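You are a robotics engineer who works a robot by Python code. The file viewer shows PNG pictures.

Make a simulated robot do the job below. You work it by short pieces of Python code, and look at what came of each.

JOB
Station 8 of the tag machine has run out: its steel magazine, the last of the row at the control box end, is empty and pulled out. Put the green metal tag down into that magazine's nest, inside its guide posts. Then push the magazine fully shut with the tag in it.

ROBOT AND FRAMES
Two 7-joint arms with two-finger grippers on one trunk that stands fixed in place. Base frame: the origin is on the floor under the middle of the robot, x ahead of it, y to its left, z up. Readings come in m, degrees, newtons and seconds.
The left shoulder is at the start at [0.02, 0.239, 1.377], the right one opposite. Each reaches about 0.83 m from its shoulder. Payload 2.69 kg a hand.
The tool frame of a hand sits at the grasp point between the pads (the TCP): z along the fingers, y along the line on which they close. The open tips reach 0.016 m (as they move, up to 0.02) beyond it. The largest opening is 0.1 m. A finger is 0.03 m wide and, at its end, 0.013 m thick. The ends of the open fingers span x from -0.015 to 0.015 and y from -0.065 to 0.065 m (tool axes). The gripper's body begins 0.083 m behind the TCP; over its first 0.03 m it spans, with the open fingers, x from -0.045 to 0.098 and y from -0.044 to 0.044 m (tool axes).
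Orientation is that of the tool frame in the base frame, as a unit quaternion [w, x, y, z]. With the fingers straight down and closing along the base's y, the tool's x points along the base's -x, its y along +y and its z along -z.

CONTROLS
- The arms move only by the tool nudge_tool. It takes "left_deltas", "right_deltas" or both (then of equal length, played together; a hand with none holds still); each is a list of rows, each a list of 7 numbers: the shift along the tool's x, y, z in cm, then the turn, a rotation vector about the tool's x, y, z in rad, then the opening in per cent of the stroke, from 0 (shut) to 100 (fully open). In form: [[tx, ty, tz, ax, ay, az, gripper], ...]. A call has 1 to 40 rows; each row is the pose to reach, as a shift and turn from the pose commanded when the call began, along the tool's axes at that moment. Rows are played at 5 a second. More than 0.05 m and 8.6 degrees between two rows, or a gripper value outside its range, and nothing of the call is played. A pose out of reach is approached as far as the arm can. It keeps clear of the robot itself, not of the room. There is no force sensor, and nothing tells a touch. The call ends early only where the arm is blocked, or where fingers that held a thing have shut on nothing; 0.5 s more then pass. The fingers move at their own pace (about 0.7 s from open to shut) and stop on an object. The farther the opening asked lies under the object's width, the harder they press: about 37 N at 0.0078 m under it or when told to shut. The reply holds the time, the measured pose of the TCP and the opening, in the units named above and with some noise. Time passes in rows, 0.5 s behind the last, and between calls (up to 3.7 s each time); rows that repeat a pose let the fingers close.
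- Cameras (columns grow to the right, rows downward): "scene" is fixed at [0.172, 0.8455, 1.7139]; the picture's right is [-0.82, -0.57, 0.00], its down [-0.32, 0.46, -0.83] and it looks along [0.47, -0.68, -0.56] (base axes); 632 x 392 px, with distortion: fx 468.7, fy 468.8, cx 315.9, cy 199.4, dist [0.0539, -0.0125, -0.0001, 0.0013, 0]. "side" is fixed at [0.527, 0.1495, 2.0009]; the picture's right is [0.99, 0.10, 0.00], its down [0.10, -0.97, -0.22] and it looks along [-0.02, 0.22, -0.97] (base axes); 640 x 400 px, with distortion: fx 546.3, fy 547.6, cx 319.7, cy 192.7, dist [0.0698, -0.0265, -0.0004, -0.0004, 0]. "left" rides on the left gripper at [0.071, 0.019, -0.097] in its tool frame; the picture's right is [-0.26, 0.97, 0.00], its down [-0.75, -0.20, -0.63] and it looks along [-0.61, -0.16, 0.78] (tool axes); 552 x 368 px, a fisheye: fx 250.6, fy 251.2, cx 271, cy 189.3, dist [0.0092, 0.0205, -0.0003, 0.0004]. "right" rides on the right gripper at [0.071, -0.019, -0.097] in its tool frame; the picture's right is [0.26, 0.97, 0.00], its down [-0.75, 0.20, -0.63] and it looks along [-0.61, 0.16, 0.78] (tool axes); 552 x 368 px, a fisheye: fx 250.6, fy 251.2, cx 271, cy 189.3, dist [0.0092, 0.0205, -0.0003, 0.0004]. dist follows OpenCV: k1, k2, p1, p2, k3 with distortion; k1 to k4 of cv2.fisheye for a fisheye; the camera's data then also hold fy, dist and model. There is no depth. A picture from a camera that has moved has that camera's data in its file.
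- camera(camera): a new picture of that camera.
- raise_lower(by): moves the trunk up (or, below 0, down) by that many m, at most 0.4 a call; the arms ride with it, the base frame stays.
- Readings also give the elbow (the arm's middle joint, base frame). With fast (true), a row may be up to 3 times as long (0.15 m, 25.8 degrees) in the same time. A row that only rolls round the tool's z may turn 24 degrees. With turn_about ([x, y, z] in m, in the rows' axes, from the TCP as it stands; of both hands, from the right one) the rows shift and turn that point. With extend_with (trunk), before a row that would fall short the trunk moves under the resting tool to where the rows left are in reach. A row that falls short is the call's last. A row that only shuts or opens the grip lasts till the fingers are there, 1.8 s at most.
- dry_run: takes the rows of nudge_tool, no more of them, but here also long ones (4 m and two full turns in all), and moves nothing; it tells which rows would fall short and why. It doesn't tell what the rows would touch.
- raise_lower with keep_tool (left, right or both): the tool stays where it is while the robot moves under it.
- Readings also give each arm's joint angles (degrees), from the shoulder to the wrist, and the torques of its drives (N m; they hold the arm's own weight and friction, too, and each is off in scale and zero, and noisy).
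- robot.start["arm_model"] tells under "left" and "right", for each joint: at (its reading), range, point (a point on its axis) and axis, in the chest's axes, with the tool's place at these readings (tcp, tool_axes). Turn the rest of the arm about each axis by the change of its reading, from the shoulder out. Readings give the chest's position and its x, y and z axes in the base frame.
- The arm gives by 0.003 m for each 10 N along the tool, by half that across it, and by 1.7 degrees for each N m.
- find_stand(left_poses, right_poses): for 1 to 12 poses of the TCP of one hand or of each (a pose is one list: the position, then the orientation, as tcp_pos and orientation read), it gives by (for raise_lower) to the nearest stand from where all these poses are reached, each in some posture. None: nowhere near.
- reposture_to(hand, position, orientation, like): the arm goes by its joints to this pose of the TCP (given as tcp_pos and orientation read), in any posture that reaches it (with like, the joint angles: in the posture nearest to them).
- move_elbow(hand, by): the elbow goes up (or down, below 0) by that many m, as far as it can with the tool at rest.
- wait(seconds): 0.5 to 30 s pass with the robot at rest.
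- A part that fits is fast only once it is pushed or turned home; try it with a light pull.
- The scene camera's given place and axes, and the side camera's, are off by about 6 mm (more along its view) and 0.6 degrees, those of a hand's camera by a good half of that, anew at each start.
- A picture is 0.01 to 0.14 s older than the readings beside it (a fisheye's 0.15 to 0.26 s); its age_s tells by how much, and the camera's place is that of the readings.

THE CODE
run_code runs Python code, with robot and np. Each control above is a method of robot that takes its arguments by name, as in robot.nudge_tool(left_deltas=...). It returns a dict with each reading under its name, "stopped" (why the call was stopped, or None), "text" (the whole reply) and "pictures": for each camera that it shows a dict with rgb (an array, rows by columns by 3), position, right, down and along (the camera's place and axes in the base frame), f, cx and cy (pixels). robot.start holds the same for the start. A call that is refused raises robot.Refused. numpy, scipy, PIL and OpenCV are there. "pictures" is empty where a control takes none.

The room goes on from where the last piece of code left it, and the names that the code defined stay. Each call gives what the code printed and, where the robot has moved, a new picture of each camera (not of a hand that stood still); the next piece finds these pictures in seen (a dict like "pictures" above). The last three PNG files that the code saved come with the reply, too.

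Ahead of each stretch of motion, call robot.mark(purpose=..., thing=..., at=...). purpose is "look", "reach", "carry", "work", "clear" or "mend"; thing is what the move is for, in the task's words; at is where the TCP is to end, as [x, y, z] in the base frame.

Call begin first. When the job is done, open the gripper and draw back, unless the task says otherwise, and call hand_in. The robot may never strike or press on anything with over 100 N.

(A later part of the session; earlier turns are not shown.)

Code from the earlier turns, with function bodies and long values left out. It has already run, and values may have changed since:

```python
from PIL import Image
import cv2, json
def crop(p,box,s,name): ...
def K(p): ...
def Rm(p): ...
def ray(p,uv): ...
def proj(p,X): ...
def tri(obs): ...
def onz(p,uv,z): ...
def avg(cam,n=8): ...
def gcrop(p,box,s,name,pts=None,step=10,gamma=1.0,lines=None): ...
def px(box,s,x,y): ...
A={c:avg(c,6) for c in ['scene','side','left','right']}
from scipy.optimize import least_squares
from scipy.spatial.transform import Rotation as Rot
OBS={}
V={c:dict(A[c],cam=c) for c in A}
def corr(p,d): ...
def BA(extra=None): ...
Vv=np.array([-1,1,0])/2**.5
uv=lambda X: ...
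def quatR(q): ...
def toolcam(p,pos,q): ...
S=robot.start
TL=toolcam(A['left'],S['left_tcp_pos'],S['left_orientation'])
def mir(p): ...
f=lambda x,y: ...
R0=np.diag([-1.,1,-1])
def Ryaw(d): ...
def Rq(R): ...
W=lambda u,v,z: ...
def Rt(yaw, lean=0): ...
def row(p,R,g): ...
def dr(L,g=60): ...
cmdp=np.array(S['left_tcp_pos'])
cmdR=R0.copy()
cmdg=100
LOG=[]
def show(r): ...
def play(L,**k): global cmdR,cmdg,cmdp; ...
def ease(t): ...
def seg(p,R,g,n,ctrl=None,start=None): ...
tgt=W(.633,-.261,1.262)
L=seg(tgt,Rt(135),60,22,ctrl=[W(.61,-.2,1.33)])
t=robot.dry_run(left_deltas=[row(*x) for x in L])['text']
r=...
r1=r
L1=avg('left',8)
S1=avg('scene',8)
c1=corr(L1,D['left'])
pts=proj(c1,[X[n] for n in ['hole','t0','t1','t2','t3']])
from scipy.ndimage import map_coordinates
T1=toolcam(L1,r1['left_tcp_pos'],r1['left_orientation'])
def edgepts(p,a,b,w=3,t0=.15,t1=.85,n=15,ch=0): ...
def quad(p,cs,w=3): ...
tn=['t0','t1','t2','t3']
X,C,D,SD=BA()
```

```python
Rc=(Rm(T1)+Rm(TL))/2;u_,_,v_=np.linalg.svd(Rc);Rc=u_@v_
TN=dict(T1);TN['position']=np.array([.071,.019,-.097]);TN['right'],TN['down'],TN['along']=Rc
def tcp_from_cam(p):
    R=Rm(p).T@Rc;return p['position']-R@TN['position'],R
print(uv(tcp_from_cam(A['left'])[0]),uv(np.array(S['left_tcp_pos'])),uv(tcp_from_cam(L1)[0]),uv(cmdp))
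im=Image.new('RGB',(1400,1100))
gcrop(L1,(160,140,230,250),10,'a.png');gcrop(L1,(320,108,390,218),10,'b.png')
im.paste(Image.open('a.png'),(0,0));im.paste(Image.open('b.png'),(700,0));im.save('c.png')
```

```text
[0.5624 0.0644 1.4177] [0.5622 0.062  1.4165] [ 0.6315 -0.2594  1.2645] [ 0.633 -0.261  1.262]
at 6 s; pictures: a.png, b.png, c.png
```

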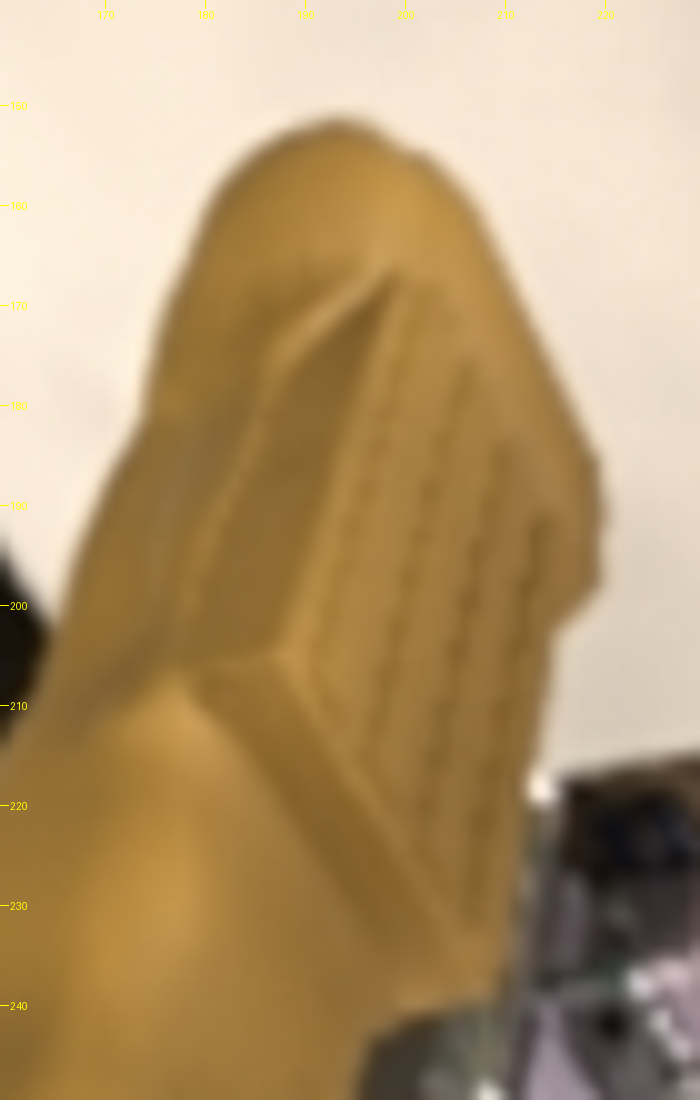

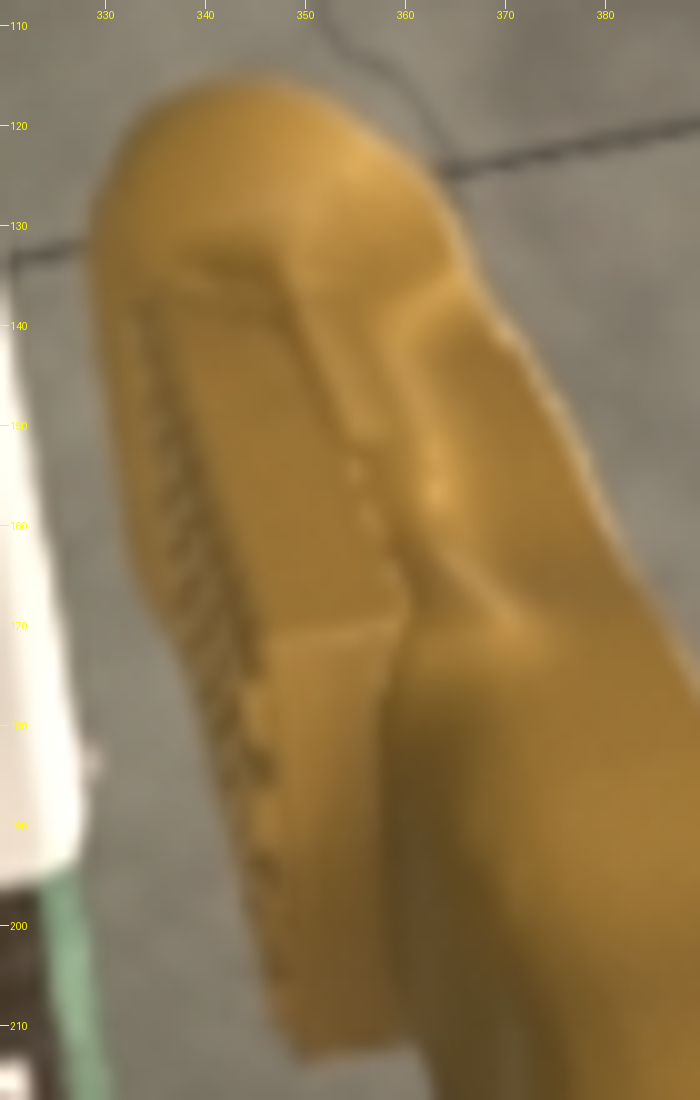

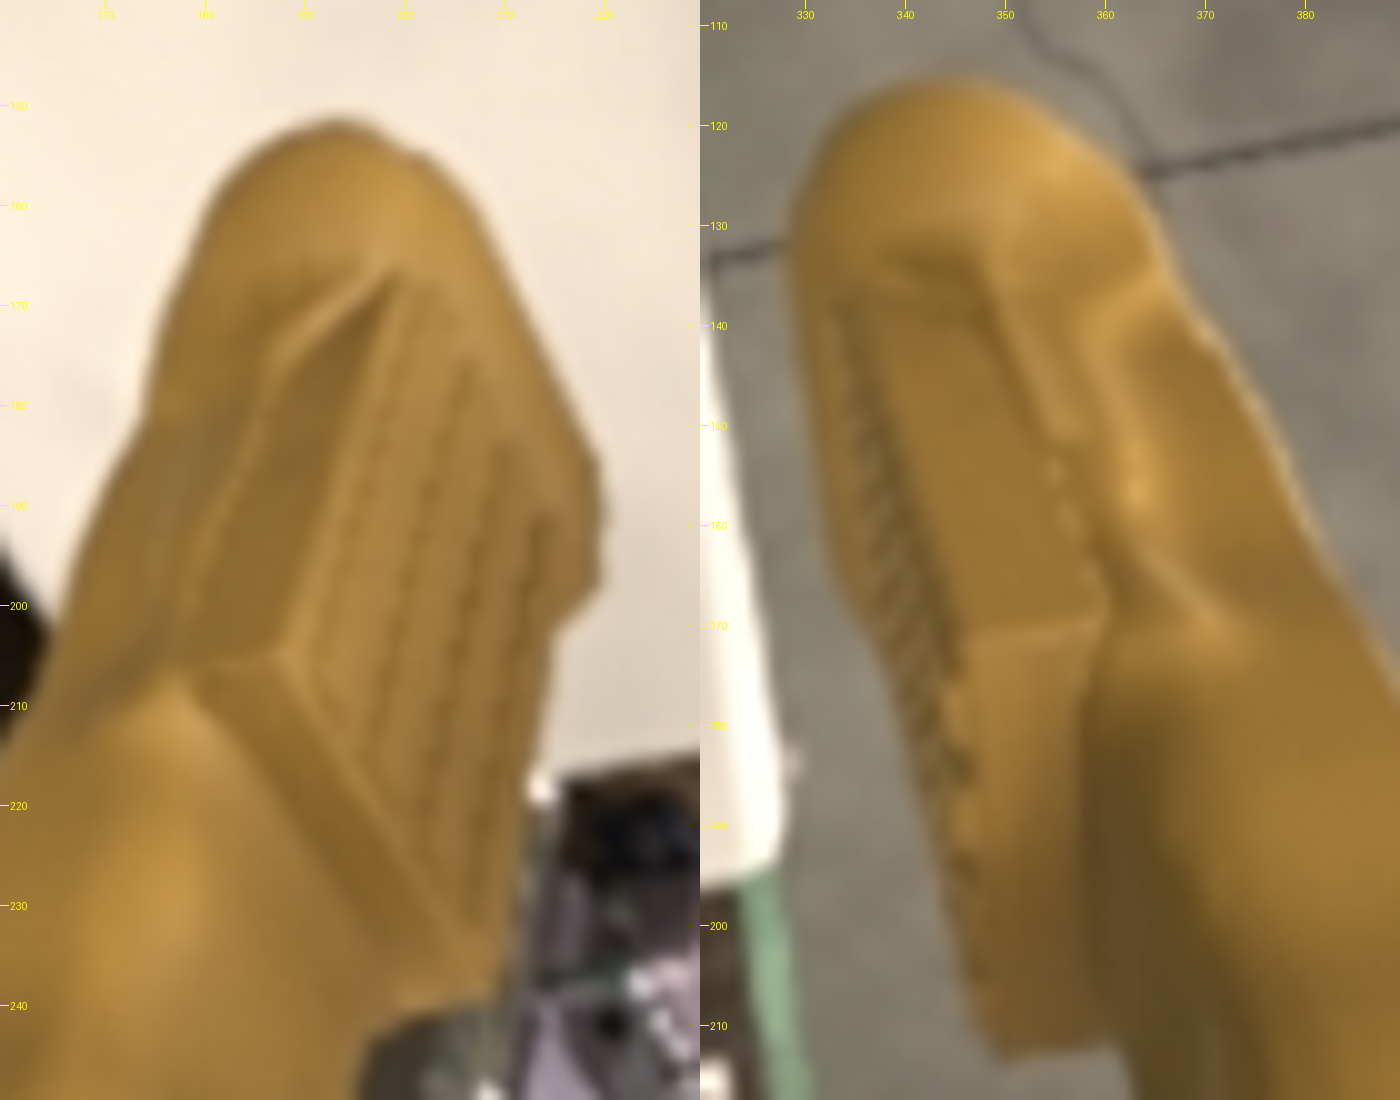

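```python
sil={(100,-1):[(150,168),(155,165),(159,164.3),(163,165.7),(170,170.5),(178,183),(185,195),(187.7,203)],
(100,1):[(372,124),(376,116),(381,112),(386,111),(392,112.3),(397,115.5),(371.2,140),(371.5,155)],
(60,-1):[(181,159),(185,154.8),(190,152),(194,151.3),(202,155),(207,160),(213,172),(219,185),(220,192),(219,198)],
(60,1):[(328.5,130),(330.5,123),(334,118.5),(340,115.5),(346,115),(352,117),(329.5,143),(331,153),(333,164),(337,172)]}
def capd(o,d,y,z,h):
    xs=np.linspace(-h,h,200);Q=np.c_[xs,np.full(200,y),np.full(200,z)]-o
    return np.linalg.norm(np.cross(Q,d),axis=1).min()
def ff(x):
    c=corr(TN,np.r_[x[:3],D['left'][3:]]);r_,h,y1,z1,y2,z2=x[3:];res=[]
    for (g,s),L in sil.items():
        for q in L: res.append((capd(c['position'],ray(c,q),s*(y1 if g==100 else y2),z1 if g==100 else z2,h)-r_)/.0003)
    res+=[(h+r_-.015)/.0004,(z1+r_-.016)/.0004,(y1-y2-.02)/.0007,(y1-r_-.05)/.001]
    return np.array(res)
s=least_squares(ff,[0,0,.008,.006,.009,.056,.01,.036,.013],x_scale=.001);print(s.x,np.round(s.fun,1))
print(corr(TN,np.r_[s.x[:3],D['left'][3:]])['position'],corr(TN,D['left'])['position'])
```

```text
[0.0003 0.0008 0.0123 0.0074 0.0082 0.0564 0.0086 0.0369 0.0123] [ 0.7  0.9  0.8 -0.8 -0.9  0.1 -0.   0.8 -1.  -0.7  0.3  0.2 -0.3 -0.7  0.7  1.1 -0.4 -0.7 -0.2  0.2 -1.2  0.2  0.6  0.2 -0.5  0.7 -0.5 -0.1  0.4  0.5  0.7
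  0.6  0.3  0.3 -0.4 -0.1  1.5 -0.  -0.8 -1. ]
[ 0.0629  0.0171 -0.0879] [ 0.0656  0.0176 -0.0903]
at 6 s; pictures: none, as the robot has not moved
```

```python
r=play(seg(W(.636,-.261,1.2205),Rt(135),48,7))
L2=avg('left',8);S2=avg('scene',8)
def actual(p):
    a,R=tcp_from_cam(p);print('cam-tcp',uv(a),'off mm',np.round(1000*uv(a-cmdp),1),'rot',np.round(np.degrees(uv(Rot.from_matrix(R@cmdR.T).as_rotvec())),2));return a,R
actual(L2)
pts=proj(corr(L2,D['left']),[X[n] for n in ['hole']+tn]);print(pts)
gcrop(L2,(190,80,370,240),6,'a.png',pts=pts,gamma=.8)
gcrop(S2,(260,155,335,230),14,'b.png',gamma=.8)
```

```text
t 7.7 stop None uvz [ 0.6331 -0.2604  1.2218] err mm [-2.9  0.6  1.3] rot err(uvz) deg [ 0.08  0.41 -0.03] w 0.0487
  q [111.5, -14.5, -46.5, 47.9, 49.2, -78.6, 113.7] tau [15.74, -0.07, -4.84, -2.1, 0.15, 0.09, -0.03] chest [0.0237, 0.0002, 1.3763] [0.0173, 0.0, 0.9998]
cam-tcp [ 0.6325 -0.2592  1.2226] off mm [-3.5  1.8  2.1] rot [ 0.01  0.53 -0.07]
[[278.833  195.8426]
 [247.3126 212.0369]
 [317.0693 197.8706]
 [292.5843  82.1793]
 [201.9021 107.2161]]
at 8 s; pictures: scene, left, side, a.png, b.png
```

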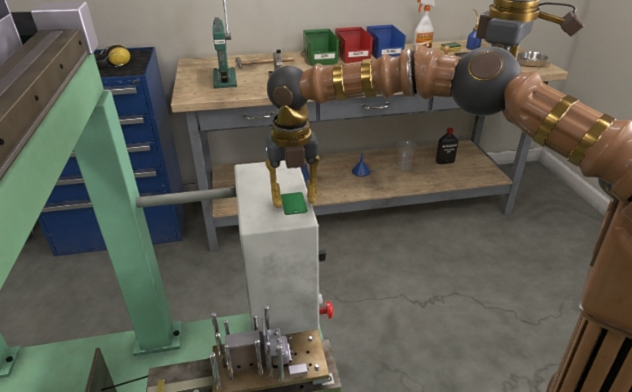

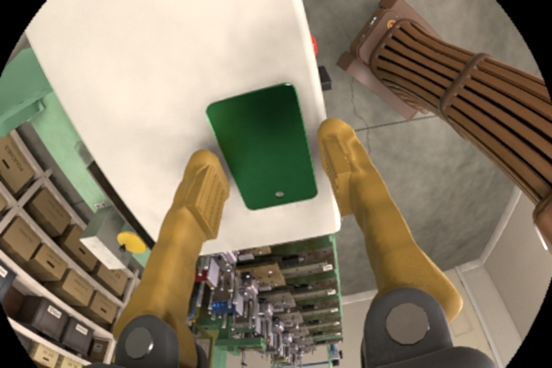

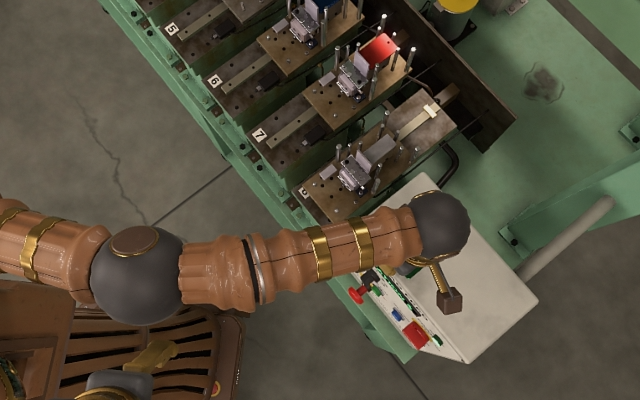

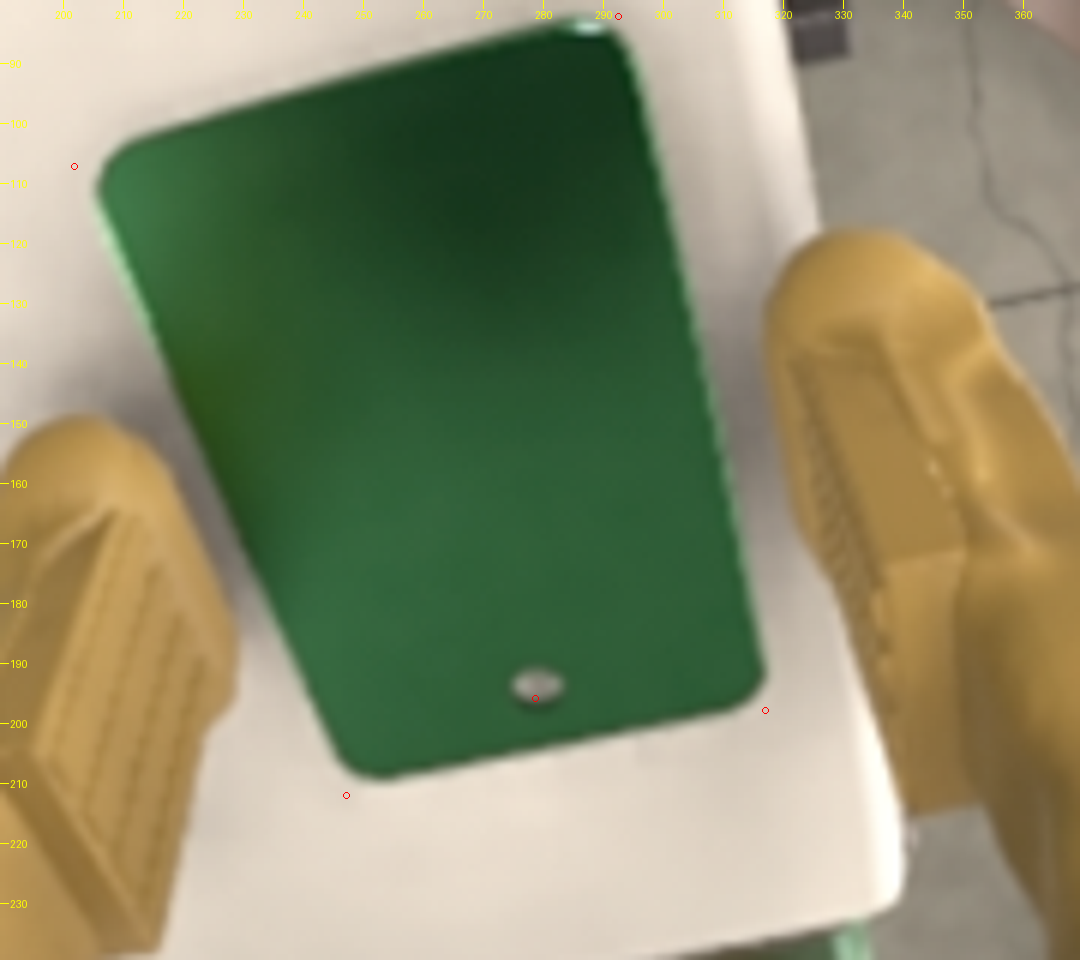

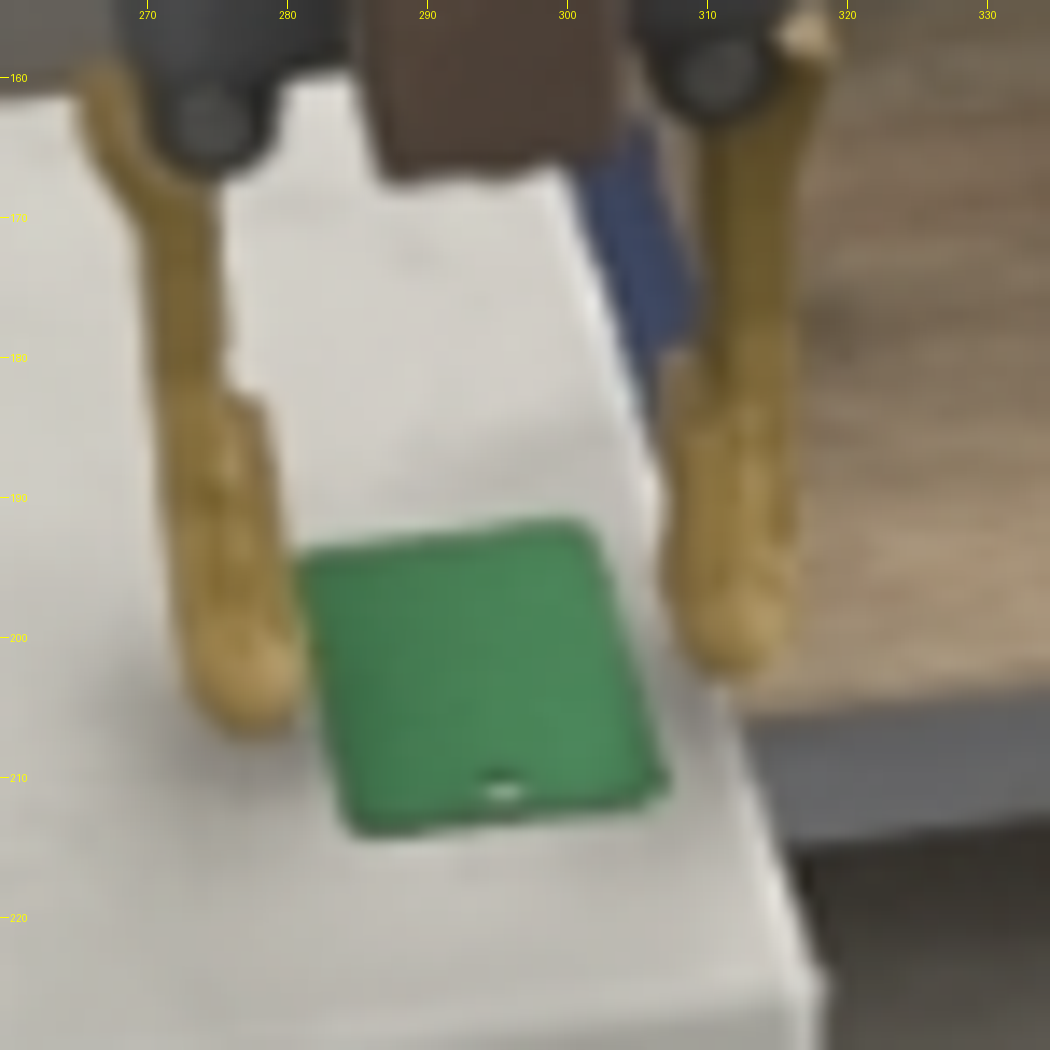

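```python
V['L2']=dict(L2,cam='left')
for n,q in zip(tn,quad(L2,[(248,210.5),(318,196),(293,80.5),(203,105.5)],3)): OBS[n]['L2']=tuple(q)
OBS['hole']['L2']=px((190,80),6,538,688)
_,Ra2=tcp_from_cam(L2)
def extra(Xd,Cd):
    # hand camera place from the fingertip fit
    a,R=tcp_from_cam(V['L2']);return (R.T@(Cd['L2']['position']-a)-np.array([.0635,.0173,-.0883]))/.0012
X,C,D,SD=BA(extra)
print(D)
for n in ['hole']+tn+['pL1','pL2','pR1','pR2','pE','nFL','h1']: print(n,uv(X[n]),SD[n],[np.round(proj(C[c],X[n])[0]-q,1).tolist() for c,q in OBS[n].items()])
zt=X['hole'][2]-.0015
for q in [(322,95),(325.5,117),(318,95),(321,117),(334,200),(339.5,222),(335,232),(290,239)]: print(q,uv(onz(C['L2'],q,zt)))
gcrop(L2,(268,184,290,204),40,'a.png',step=2,gamma=.6)
gcrop(L2,(290,0,360,250),4,'b.png',gamma=2.)
print(L2['rgb'][187:202,277:281,1].mean(1),L2['rgb'][187:202,277:281,0].mean(1),L2['rgb'][193:195,272:287,0].mean(0))
```

```text
{'side': array([-0.0044, -0.0031,  0.0035,  0.0048, -0.0014,  0.0009]), 'scene': array([-0.0019,  0.0015,  0.0063, -0.    , -0.0038,  0.0078]), 'left': array([ 0.0001, -0.0003,  0.0106,  0.0016,  0.0027, -0.0022]), 'right': array([ 0.0006, -0.0001, -0.0047,  0.0002,  0.0056,  0.0052])}
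hole [ 0.6343 -0.2324  1.2007] [0.0006 0.0007 0.0015] [[0.1, 0.1], [0.2, 0.1], [0.3, 0.1], [-0.1, -0.2], [0.1, 0.2]]
t0 [ 0.6563 -0.2242  1.2003] [0.0006 0.0007 0.0015] [[-0.1, -0.3], [0.0, -0.3], [0.2, 0.1], [-0.0, -0.1], [0.1, -0.0]]
t1 [ 0.6128 -0.2242  1.2003] [0.0007 0.0007 0.0015] [[-0.3, -0.0], [0.1, -0.3], [-0.3, -0.1], [-0.1, 0.0], [-0.1, -0.0]]
t2 [ 0.6127 -0.2941  1.2004] [0.0007 0.0008 0.0016] [[0.1, -0.2], [0.0, 0.1], [-0.1, 0.0], [-0.1, 0.1], [0.0, -0.0], [0.0, -0.0]]
t3 [ 0.6562 -0.2941  1.2003] [0.0008 0.0008 0.0016] [[-0.0, -0.0], [-0.0, -0.1], [0.2, -0.1], [-0.3, -0.1], [0.2, 0.0], [-0.2, 0.0]]
pL1 [ 0.73   -0.0627  1.0628] [0.0007 0.0008 0.002 ] [[0.1, -0.0], [-0.1, -0.1], [0.0, -0.1], [0.1, 0.0]]
pL2 [ 0.7816 -0.0626  1.0625] [0.0009 0.0009 0.0022] [[0.1, 0.3], [0.1, 0.1], [0.2, 0.0], [0.3, 0.1]]
pR1 [ 0.7297 -0.1159  1.0632] [0.0009 0.0008 0.0022] [[0.0, -0.1], [-0.1, -0.1], [-0.1, -0.1]]
pR2 [ 0.7809 -0.1162  1.0623] [0.0009 0.0008 0.0022] [[0.1, -0.0], [0.1, 0.1], [0.0, 0.5], [0.1, -0.3]]
pE [ 0.7951 -0.0883  1.0618] [0.001  0.001  0.0027] [[-0.1, 0.1], [0.3, 0.7], [0.2, 0.6], [-0.2, 1.8]]
nFL [ 0.7851 -0.0761  1.0431] [0.0011 0.0011 0.0028] [[0.0, -0.1], [-0.1, -0.0]]
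h1 [ 0.6405 -0.0918  0.9753] [0.0008 0.0008 0.0025] [[0.0, 0.1], [-0.1, -0.2], [0.0, -0.1], [0.1, -0.2]]
(322, 95) [ 0.6011 -0.284   1.1992]
(325.5, 117) [ 0.6013 -0.2725  1.1992]
(318, 95) [ 0.603  -0.2844  1.1992]
(321, 117) [ 0.6035 -0.273   1.1992]
(334, 200) [ 0.6033 -0.2179  1.1992]
(339.5, 222) [ 0.6013 -0.1971  1.1992]
(335, 232) [ 0.6052 -0.1878  1.1992]
(290, 239) [ 0.6369 -0.1897  1.1992]
[ 75.25  75.    73.    72.5   84.25 105.75 122.75 125.75 114.5   86.5   57.75  60.    70.5   73.5   73.75] [ 31.75  32.    32.    37.5   60.75  96.   123.25 130.5  115.5   79.    36.75  28.    31.75  32.    31.75] [ 32.   32.   38.   70.  116.5 136.  130.5 121.5 119.5 119.5 111.   78.   44.5  32.5  31.5]
at 8 s; pictures: a.png, b.png
```

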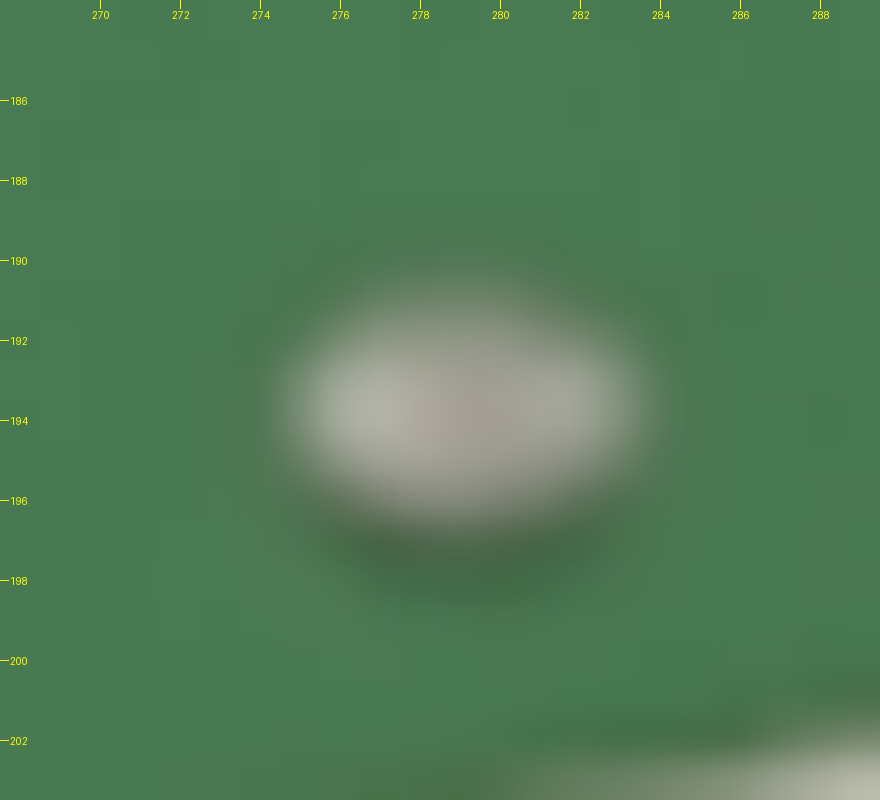

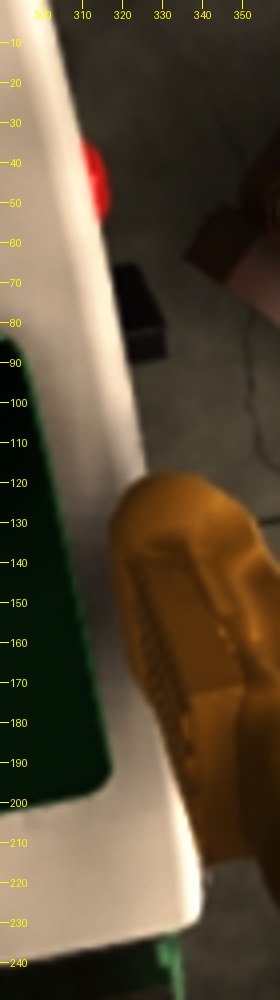

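```python
Rg=Rot.from_rotvec(-np.radians(.5)*Vv).as_matrix()@Rt(135)
r=play([(W(.6372,-.261,1.2195),Rg,45),(W(.638,-.261,1.218),Rg,45),(W(.638,-.261,1.215),Rg,45),(W(.638,-.261,1.212),Rg,45)])
L3=avg('left',6);S3=avg('scene',6);actual(L3)
pts=proj(corr(L3,D['left']),[X[n] for n in ['hole']+tn])
gcrop(L3,(190,80,370,240),6,'a.png',pts=pts,gamma=.8)
gcrop(S3,(260,155,335,230),14,'b.png',gamma=.8)
```

```text
t 9.1 stop None uvz [ 0.6337 -0.2592  1.2196] err mm [-4.3  1.8  7.6] rot err(uvz) deg [-0.11  0.46  0.44] w 0.044
  q [111.1, -14.2, -46.5, 47.4, 49.2, -78.1, 114.3] tau [8.74, 1.46, -2.73, -0.24, -0.47, 0.06, 0.0] chest [0.023, -0.0019, 1.376] [0.0161, -0.0006, 0.9999]
cam-tcp [ 0.6342 -0.2585  1.2194] off mm [-3.8  2.5  7.4] rot [-0.12  0.44  0.31]
at 9 s; pictures: scene, left, side, a.png, b.png
```

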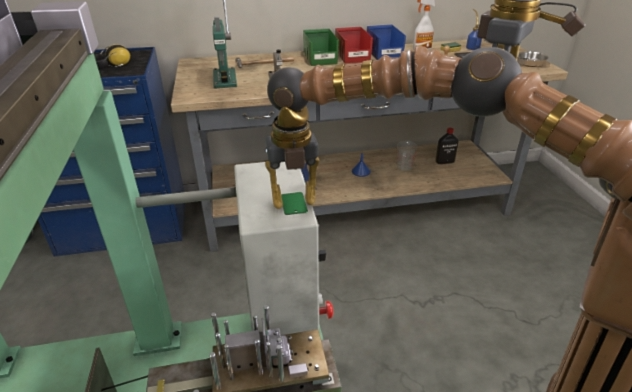

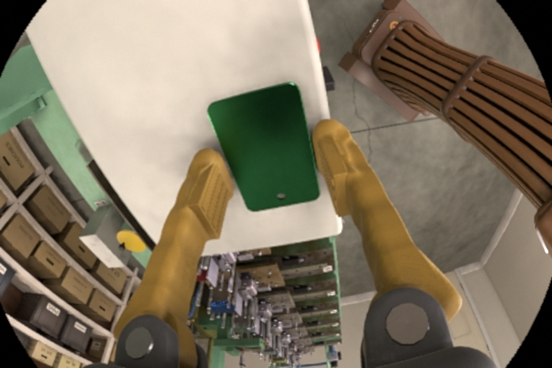

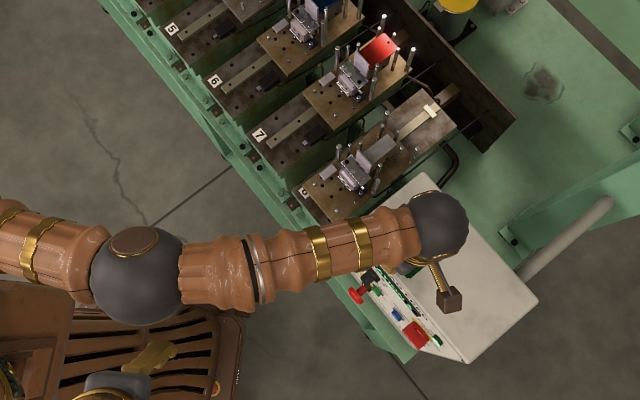

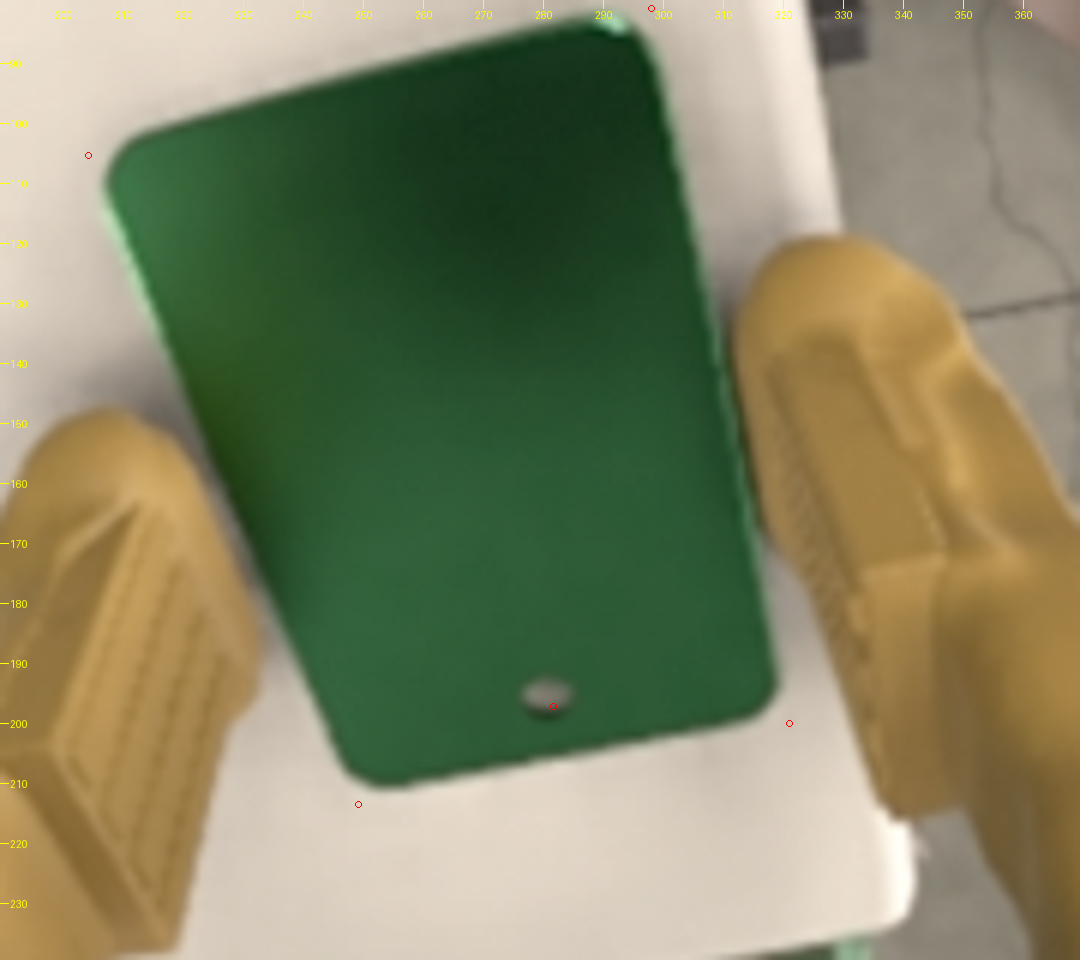

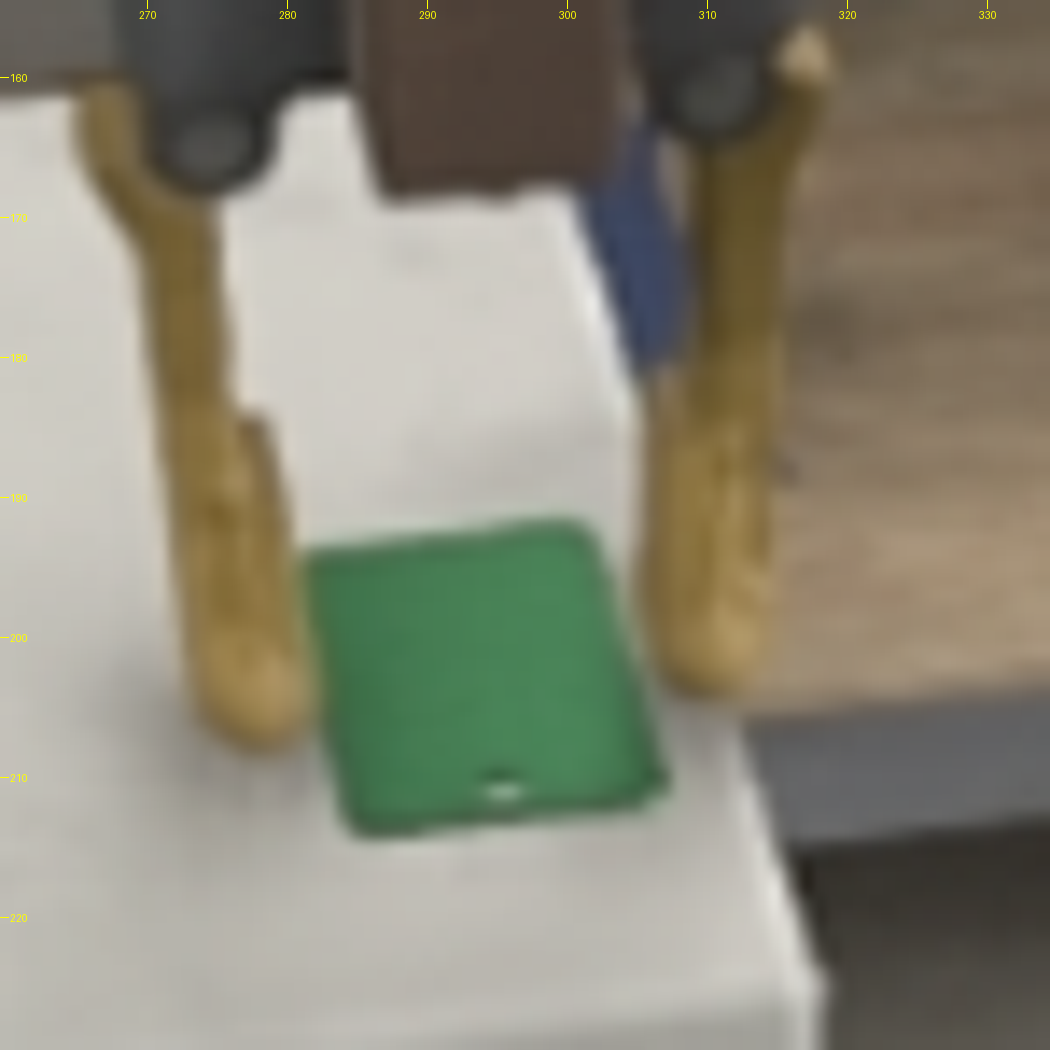

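```python
r=play([(cmdp,cmdR,35)])
L4=avg('left',6);S4=avg('scene',6);actual(L4)
pts=proj(corr(L4,D['left']),[X[n] for n in ['hole']+tn])
gcrop(L4,(190,80,370,240),6,'a.png',pts=pts,gamma=.8)
gcrop(S4,(260,155,335,230),14,'b.png',gamma=.8)
print(r['text'][:400])
```

```text
t 9.6 stop None uvz [ 0.6341 -0.2594  1.2203] err mm [-3.9  1.6  8.3] rot err(uvz) deg [-0.    0.5   0.44] w 0.0352
  q [110.9, -14.0, -46.6, 46.9, 49.1, -78.5, 114.5] tau [9.29, 0.9, -2.25, -0.87, 0.04, 0.47, -0.06] chest [0.0227, -0.0018, 1.376] [0.0159, -0.0005, 0.9999]
cam-tcp [ 0.6351 -0.2587  1.2202] off mm [-2.9  2.3  8.2] rot [0.15 0.54 0.36]
time_s: 9.6
left_tcp_pos: [0.6318, 0.265, 1.2203]
left_orientation: [0.0, 0.925, -0.379, 0.0]
left_width: 0.0352
left_joint angles: [110.9, -14.0, -46.6, 46.9, 49.1, -78.5, 114.5]
left_joint torques: [9.29, 0.9, -2.25, -0.87, 0.04, 0.47, -0.06]
left_elbow: [0.3244, 0.182, 1.4703]
right_tcp_pos: [0.3591, 0.0491, 1.413]
right_orientation: [0.0, 0.0, 1.0, -0.002]
right_width: 0.1
right_joint angles:
at 10 s; pictures: scene, left, side, a.png, b.png
```

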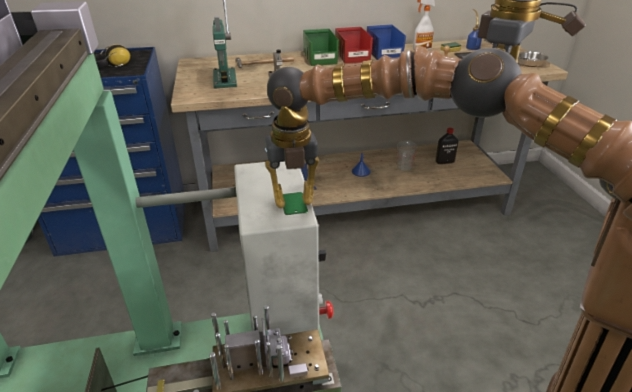

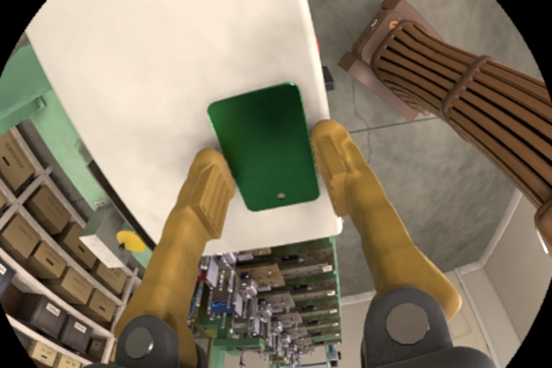

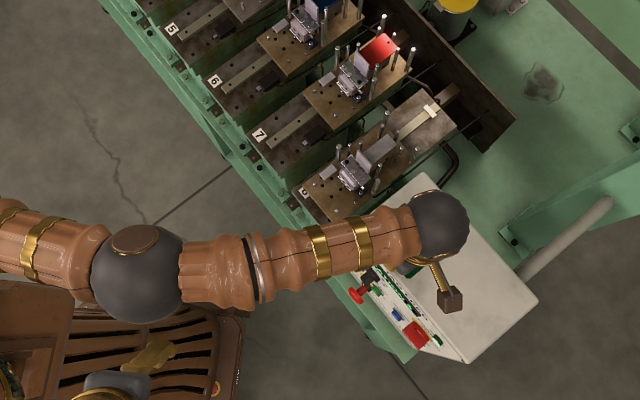

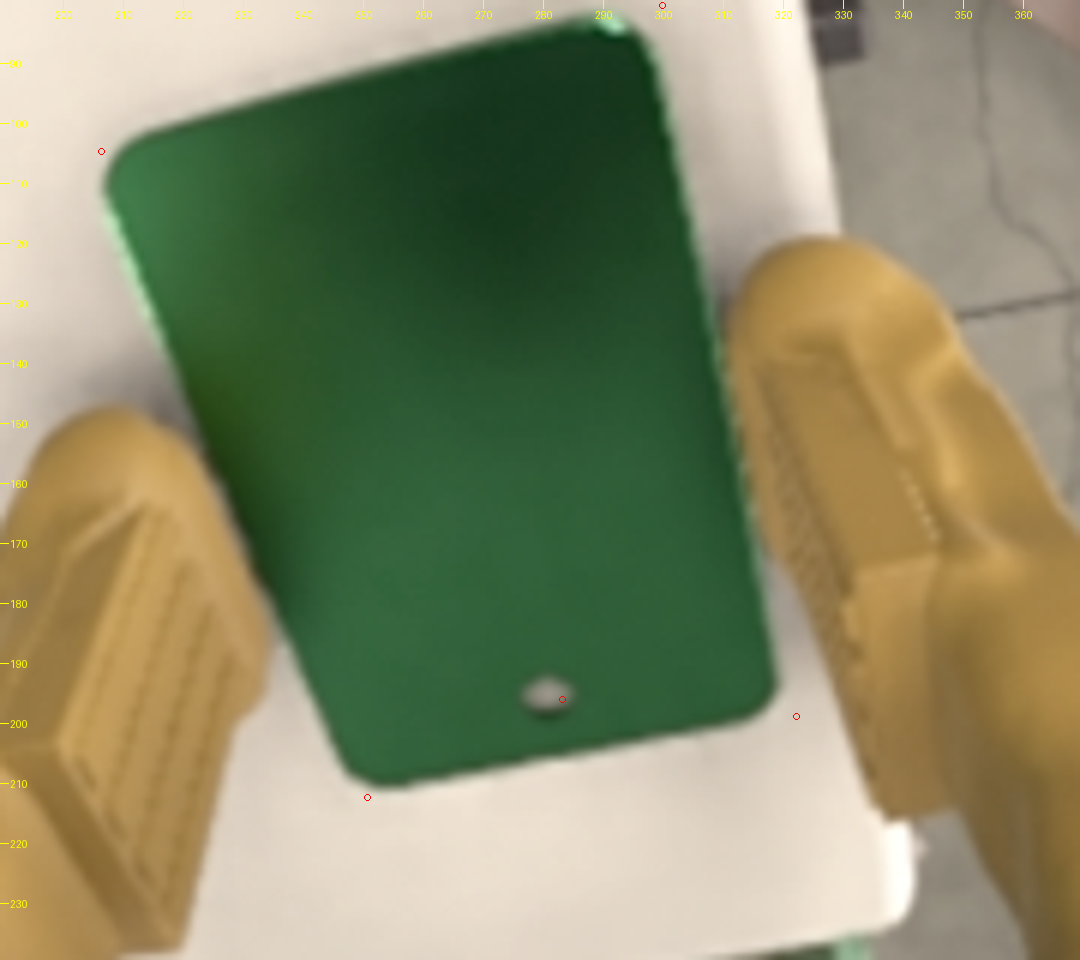

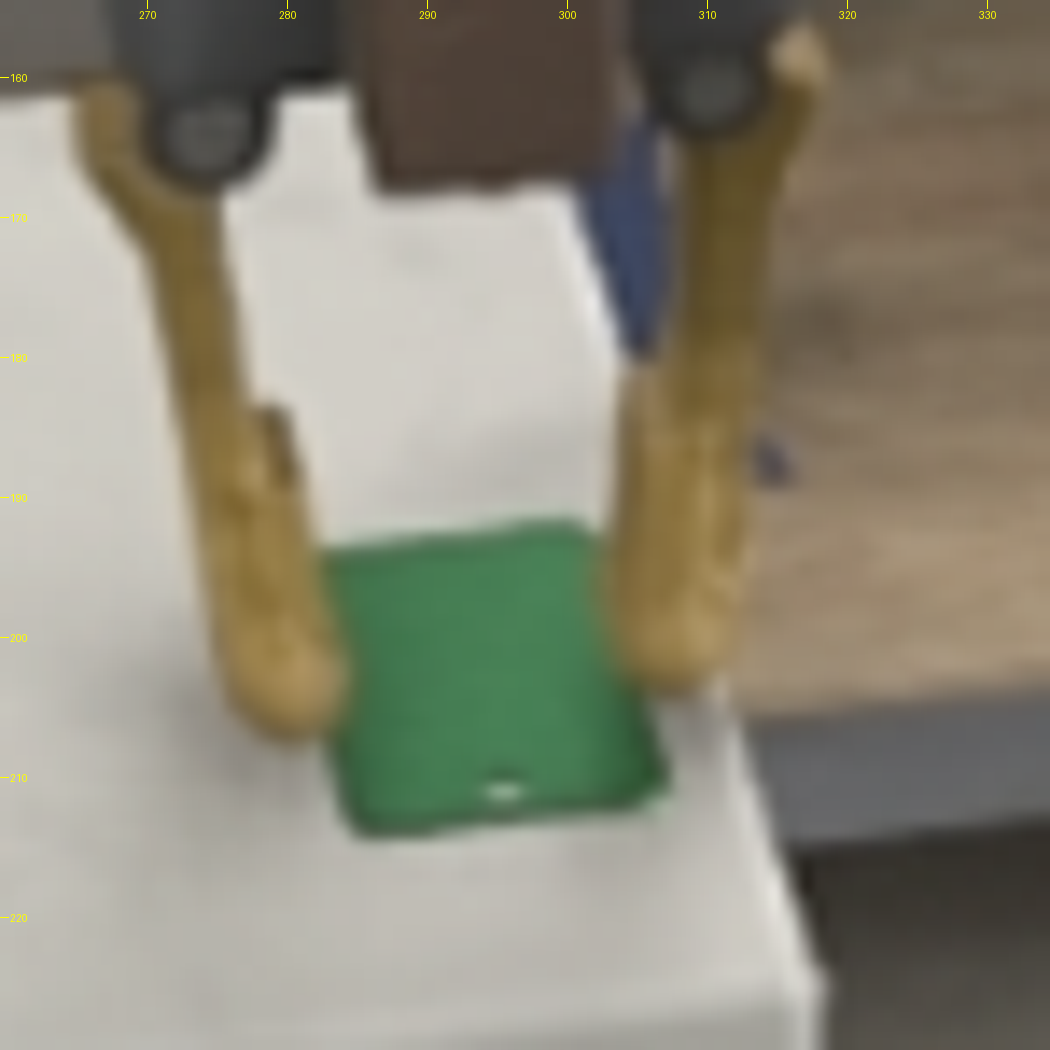

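```python
L4=avg('left',6);actual(L4);print(L4['age_s'])
c4=corr(L4,D['left'])
def tagpose(c,guess,z=1.2005,w=4,rng=None):
    # fit a 43.5 x 70 rectangle at height z to the green outline
    a=c['rgb'].astype(int);m=((a[...,1]>a[...,0]*1.35)&(a[...,1]>a[...,2]*1.3)&(a[...,0]<80)).astype(np.uint8)
    n,lab=cv2.connectedComponents(m);q=proj(c,W(guess[0],guess[1],z))[0].round().astype(int)
    m=(lab==lab[q[1],q[0]]).astype(np.uint8)
    ct=max(cv2.findContours(m,cv2.RETR_EXTERNAL,cv2.CHAIN_APPROX_NONE)[0],key=len)[:,0]
    Q=np.array([uv(onz(c,p,z))[:2] for p in ct])
    def f(x):
        e=np.array([np.cos(x[2]),np.sin(x[2])]);n_=np.array([-e[1],e[0]])
        d=np.c_[abs((Q-x[:2])@e)-x[3]+.004,abs((Q-x[:2])@n_)-x[4]+.004]
        return (np.linalg.norm(np.maximum(d,0),axis=1)+np.minimum(d.max(1),0)-.004)/.0003
    s=least_squares(f,[*guess[:2],np.radians(guess[2]),.035,.0217],loss='soft_l1',x_scale=[.001,.001,.02,.001,.001])
    s=least_squares(f,s.x,loss='cauchy',x_scale=[.001,.001,.02,.001,.001])
    return np.r_[s.x[:2],np.degrees(s.x[2]),2*s.x[3:]]
print(tagpose(C['L2'],(.6345,-.259,90)),tagpose(c4,(.6345,-.259,90)))
# box edges in several views
zb=1.199
for nm,c,a,b in [('L2 side',C['L2'],(215,252),(330,234)),('L1 side',C['L1'],(220,216),(322,196)),('L2 front',C['L2'],(308,25),(325,115)),('L1 front',C['L1'],(310,85),(327,185)),('side side',C['side'],(357,224),(420,172.5))]:
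    e=edgepts(c,a,b,4,0,1,6);print(nm,np.array([uv(onz(c,q,zb))[:2] for q in e]).round(4).tolist())
gcrop(L4,(190,80,370,250),6,'a.png',gamma=.8)
gcrop(A['side'],(340,210,385,255),20,'b.png',gamma=1.5,pts=proj(C['side'],[W(.602,-.189,zb),W(.602,-.22,zb),W(.63,-.189,zb)]))
gcrop(A['scene'],(295,200,335,240),22,'c.png',gamma=1.5,pts=proj(C['scene'],[W(.602,-.189,zb),W(.602,-.22,zb),W(.63,-.189,zb)]))
```

```text
cam-tcp [ 0.6351 -0.2587  1.2202] off mm [-2.9  2.3  8.2] rot [0.15 0.54 0.36]
0.244
[ 0.6343 -0.2595 90.0193  0.0681  0.0425] [ 0.6355 -0.2599 89.9576  0.0681  0.0424]
L2 side [[0.6949, -0.1874], [0.676, -0.1877], [0.6585, -0.1873], [0.6416, -0.1871], [0.6252, -0.1868], [0.6088, -0.1876]]
L1 side [[0.6962, -0.1862], [0.6771, -0.1855], [0.6587, -0.1864], [0.641, -0.1865], [0.6237, -0.1865], [0.6066, -0.1865]]
L2 front [[0.601, -0.3168], [0.6, -0.3087], [0.6009, -0.3005], [0.6009, -0.2919], [0.6009, -0.283], [0.6009, -0.2735]]
L1 front [[0.6007, -0.2781], [0.6007, -0.2643], [0.6008, -0.2496], [0.6007, -0.2337], [0.6004, -0.2162], [0.6003, -0.1966]]
side side [[0.608, -0.1847], [0.6326, -0.1848], [0.6573, -0.1847], [0.6822, -0.185], [0.7073, -0.1849], [0.7326, -0.1853]]
at 10 s; pictures: a.png, b.png, c.png
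```

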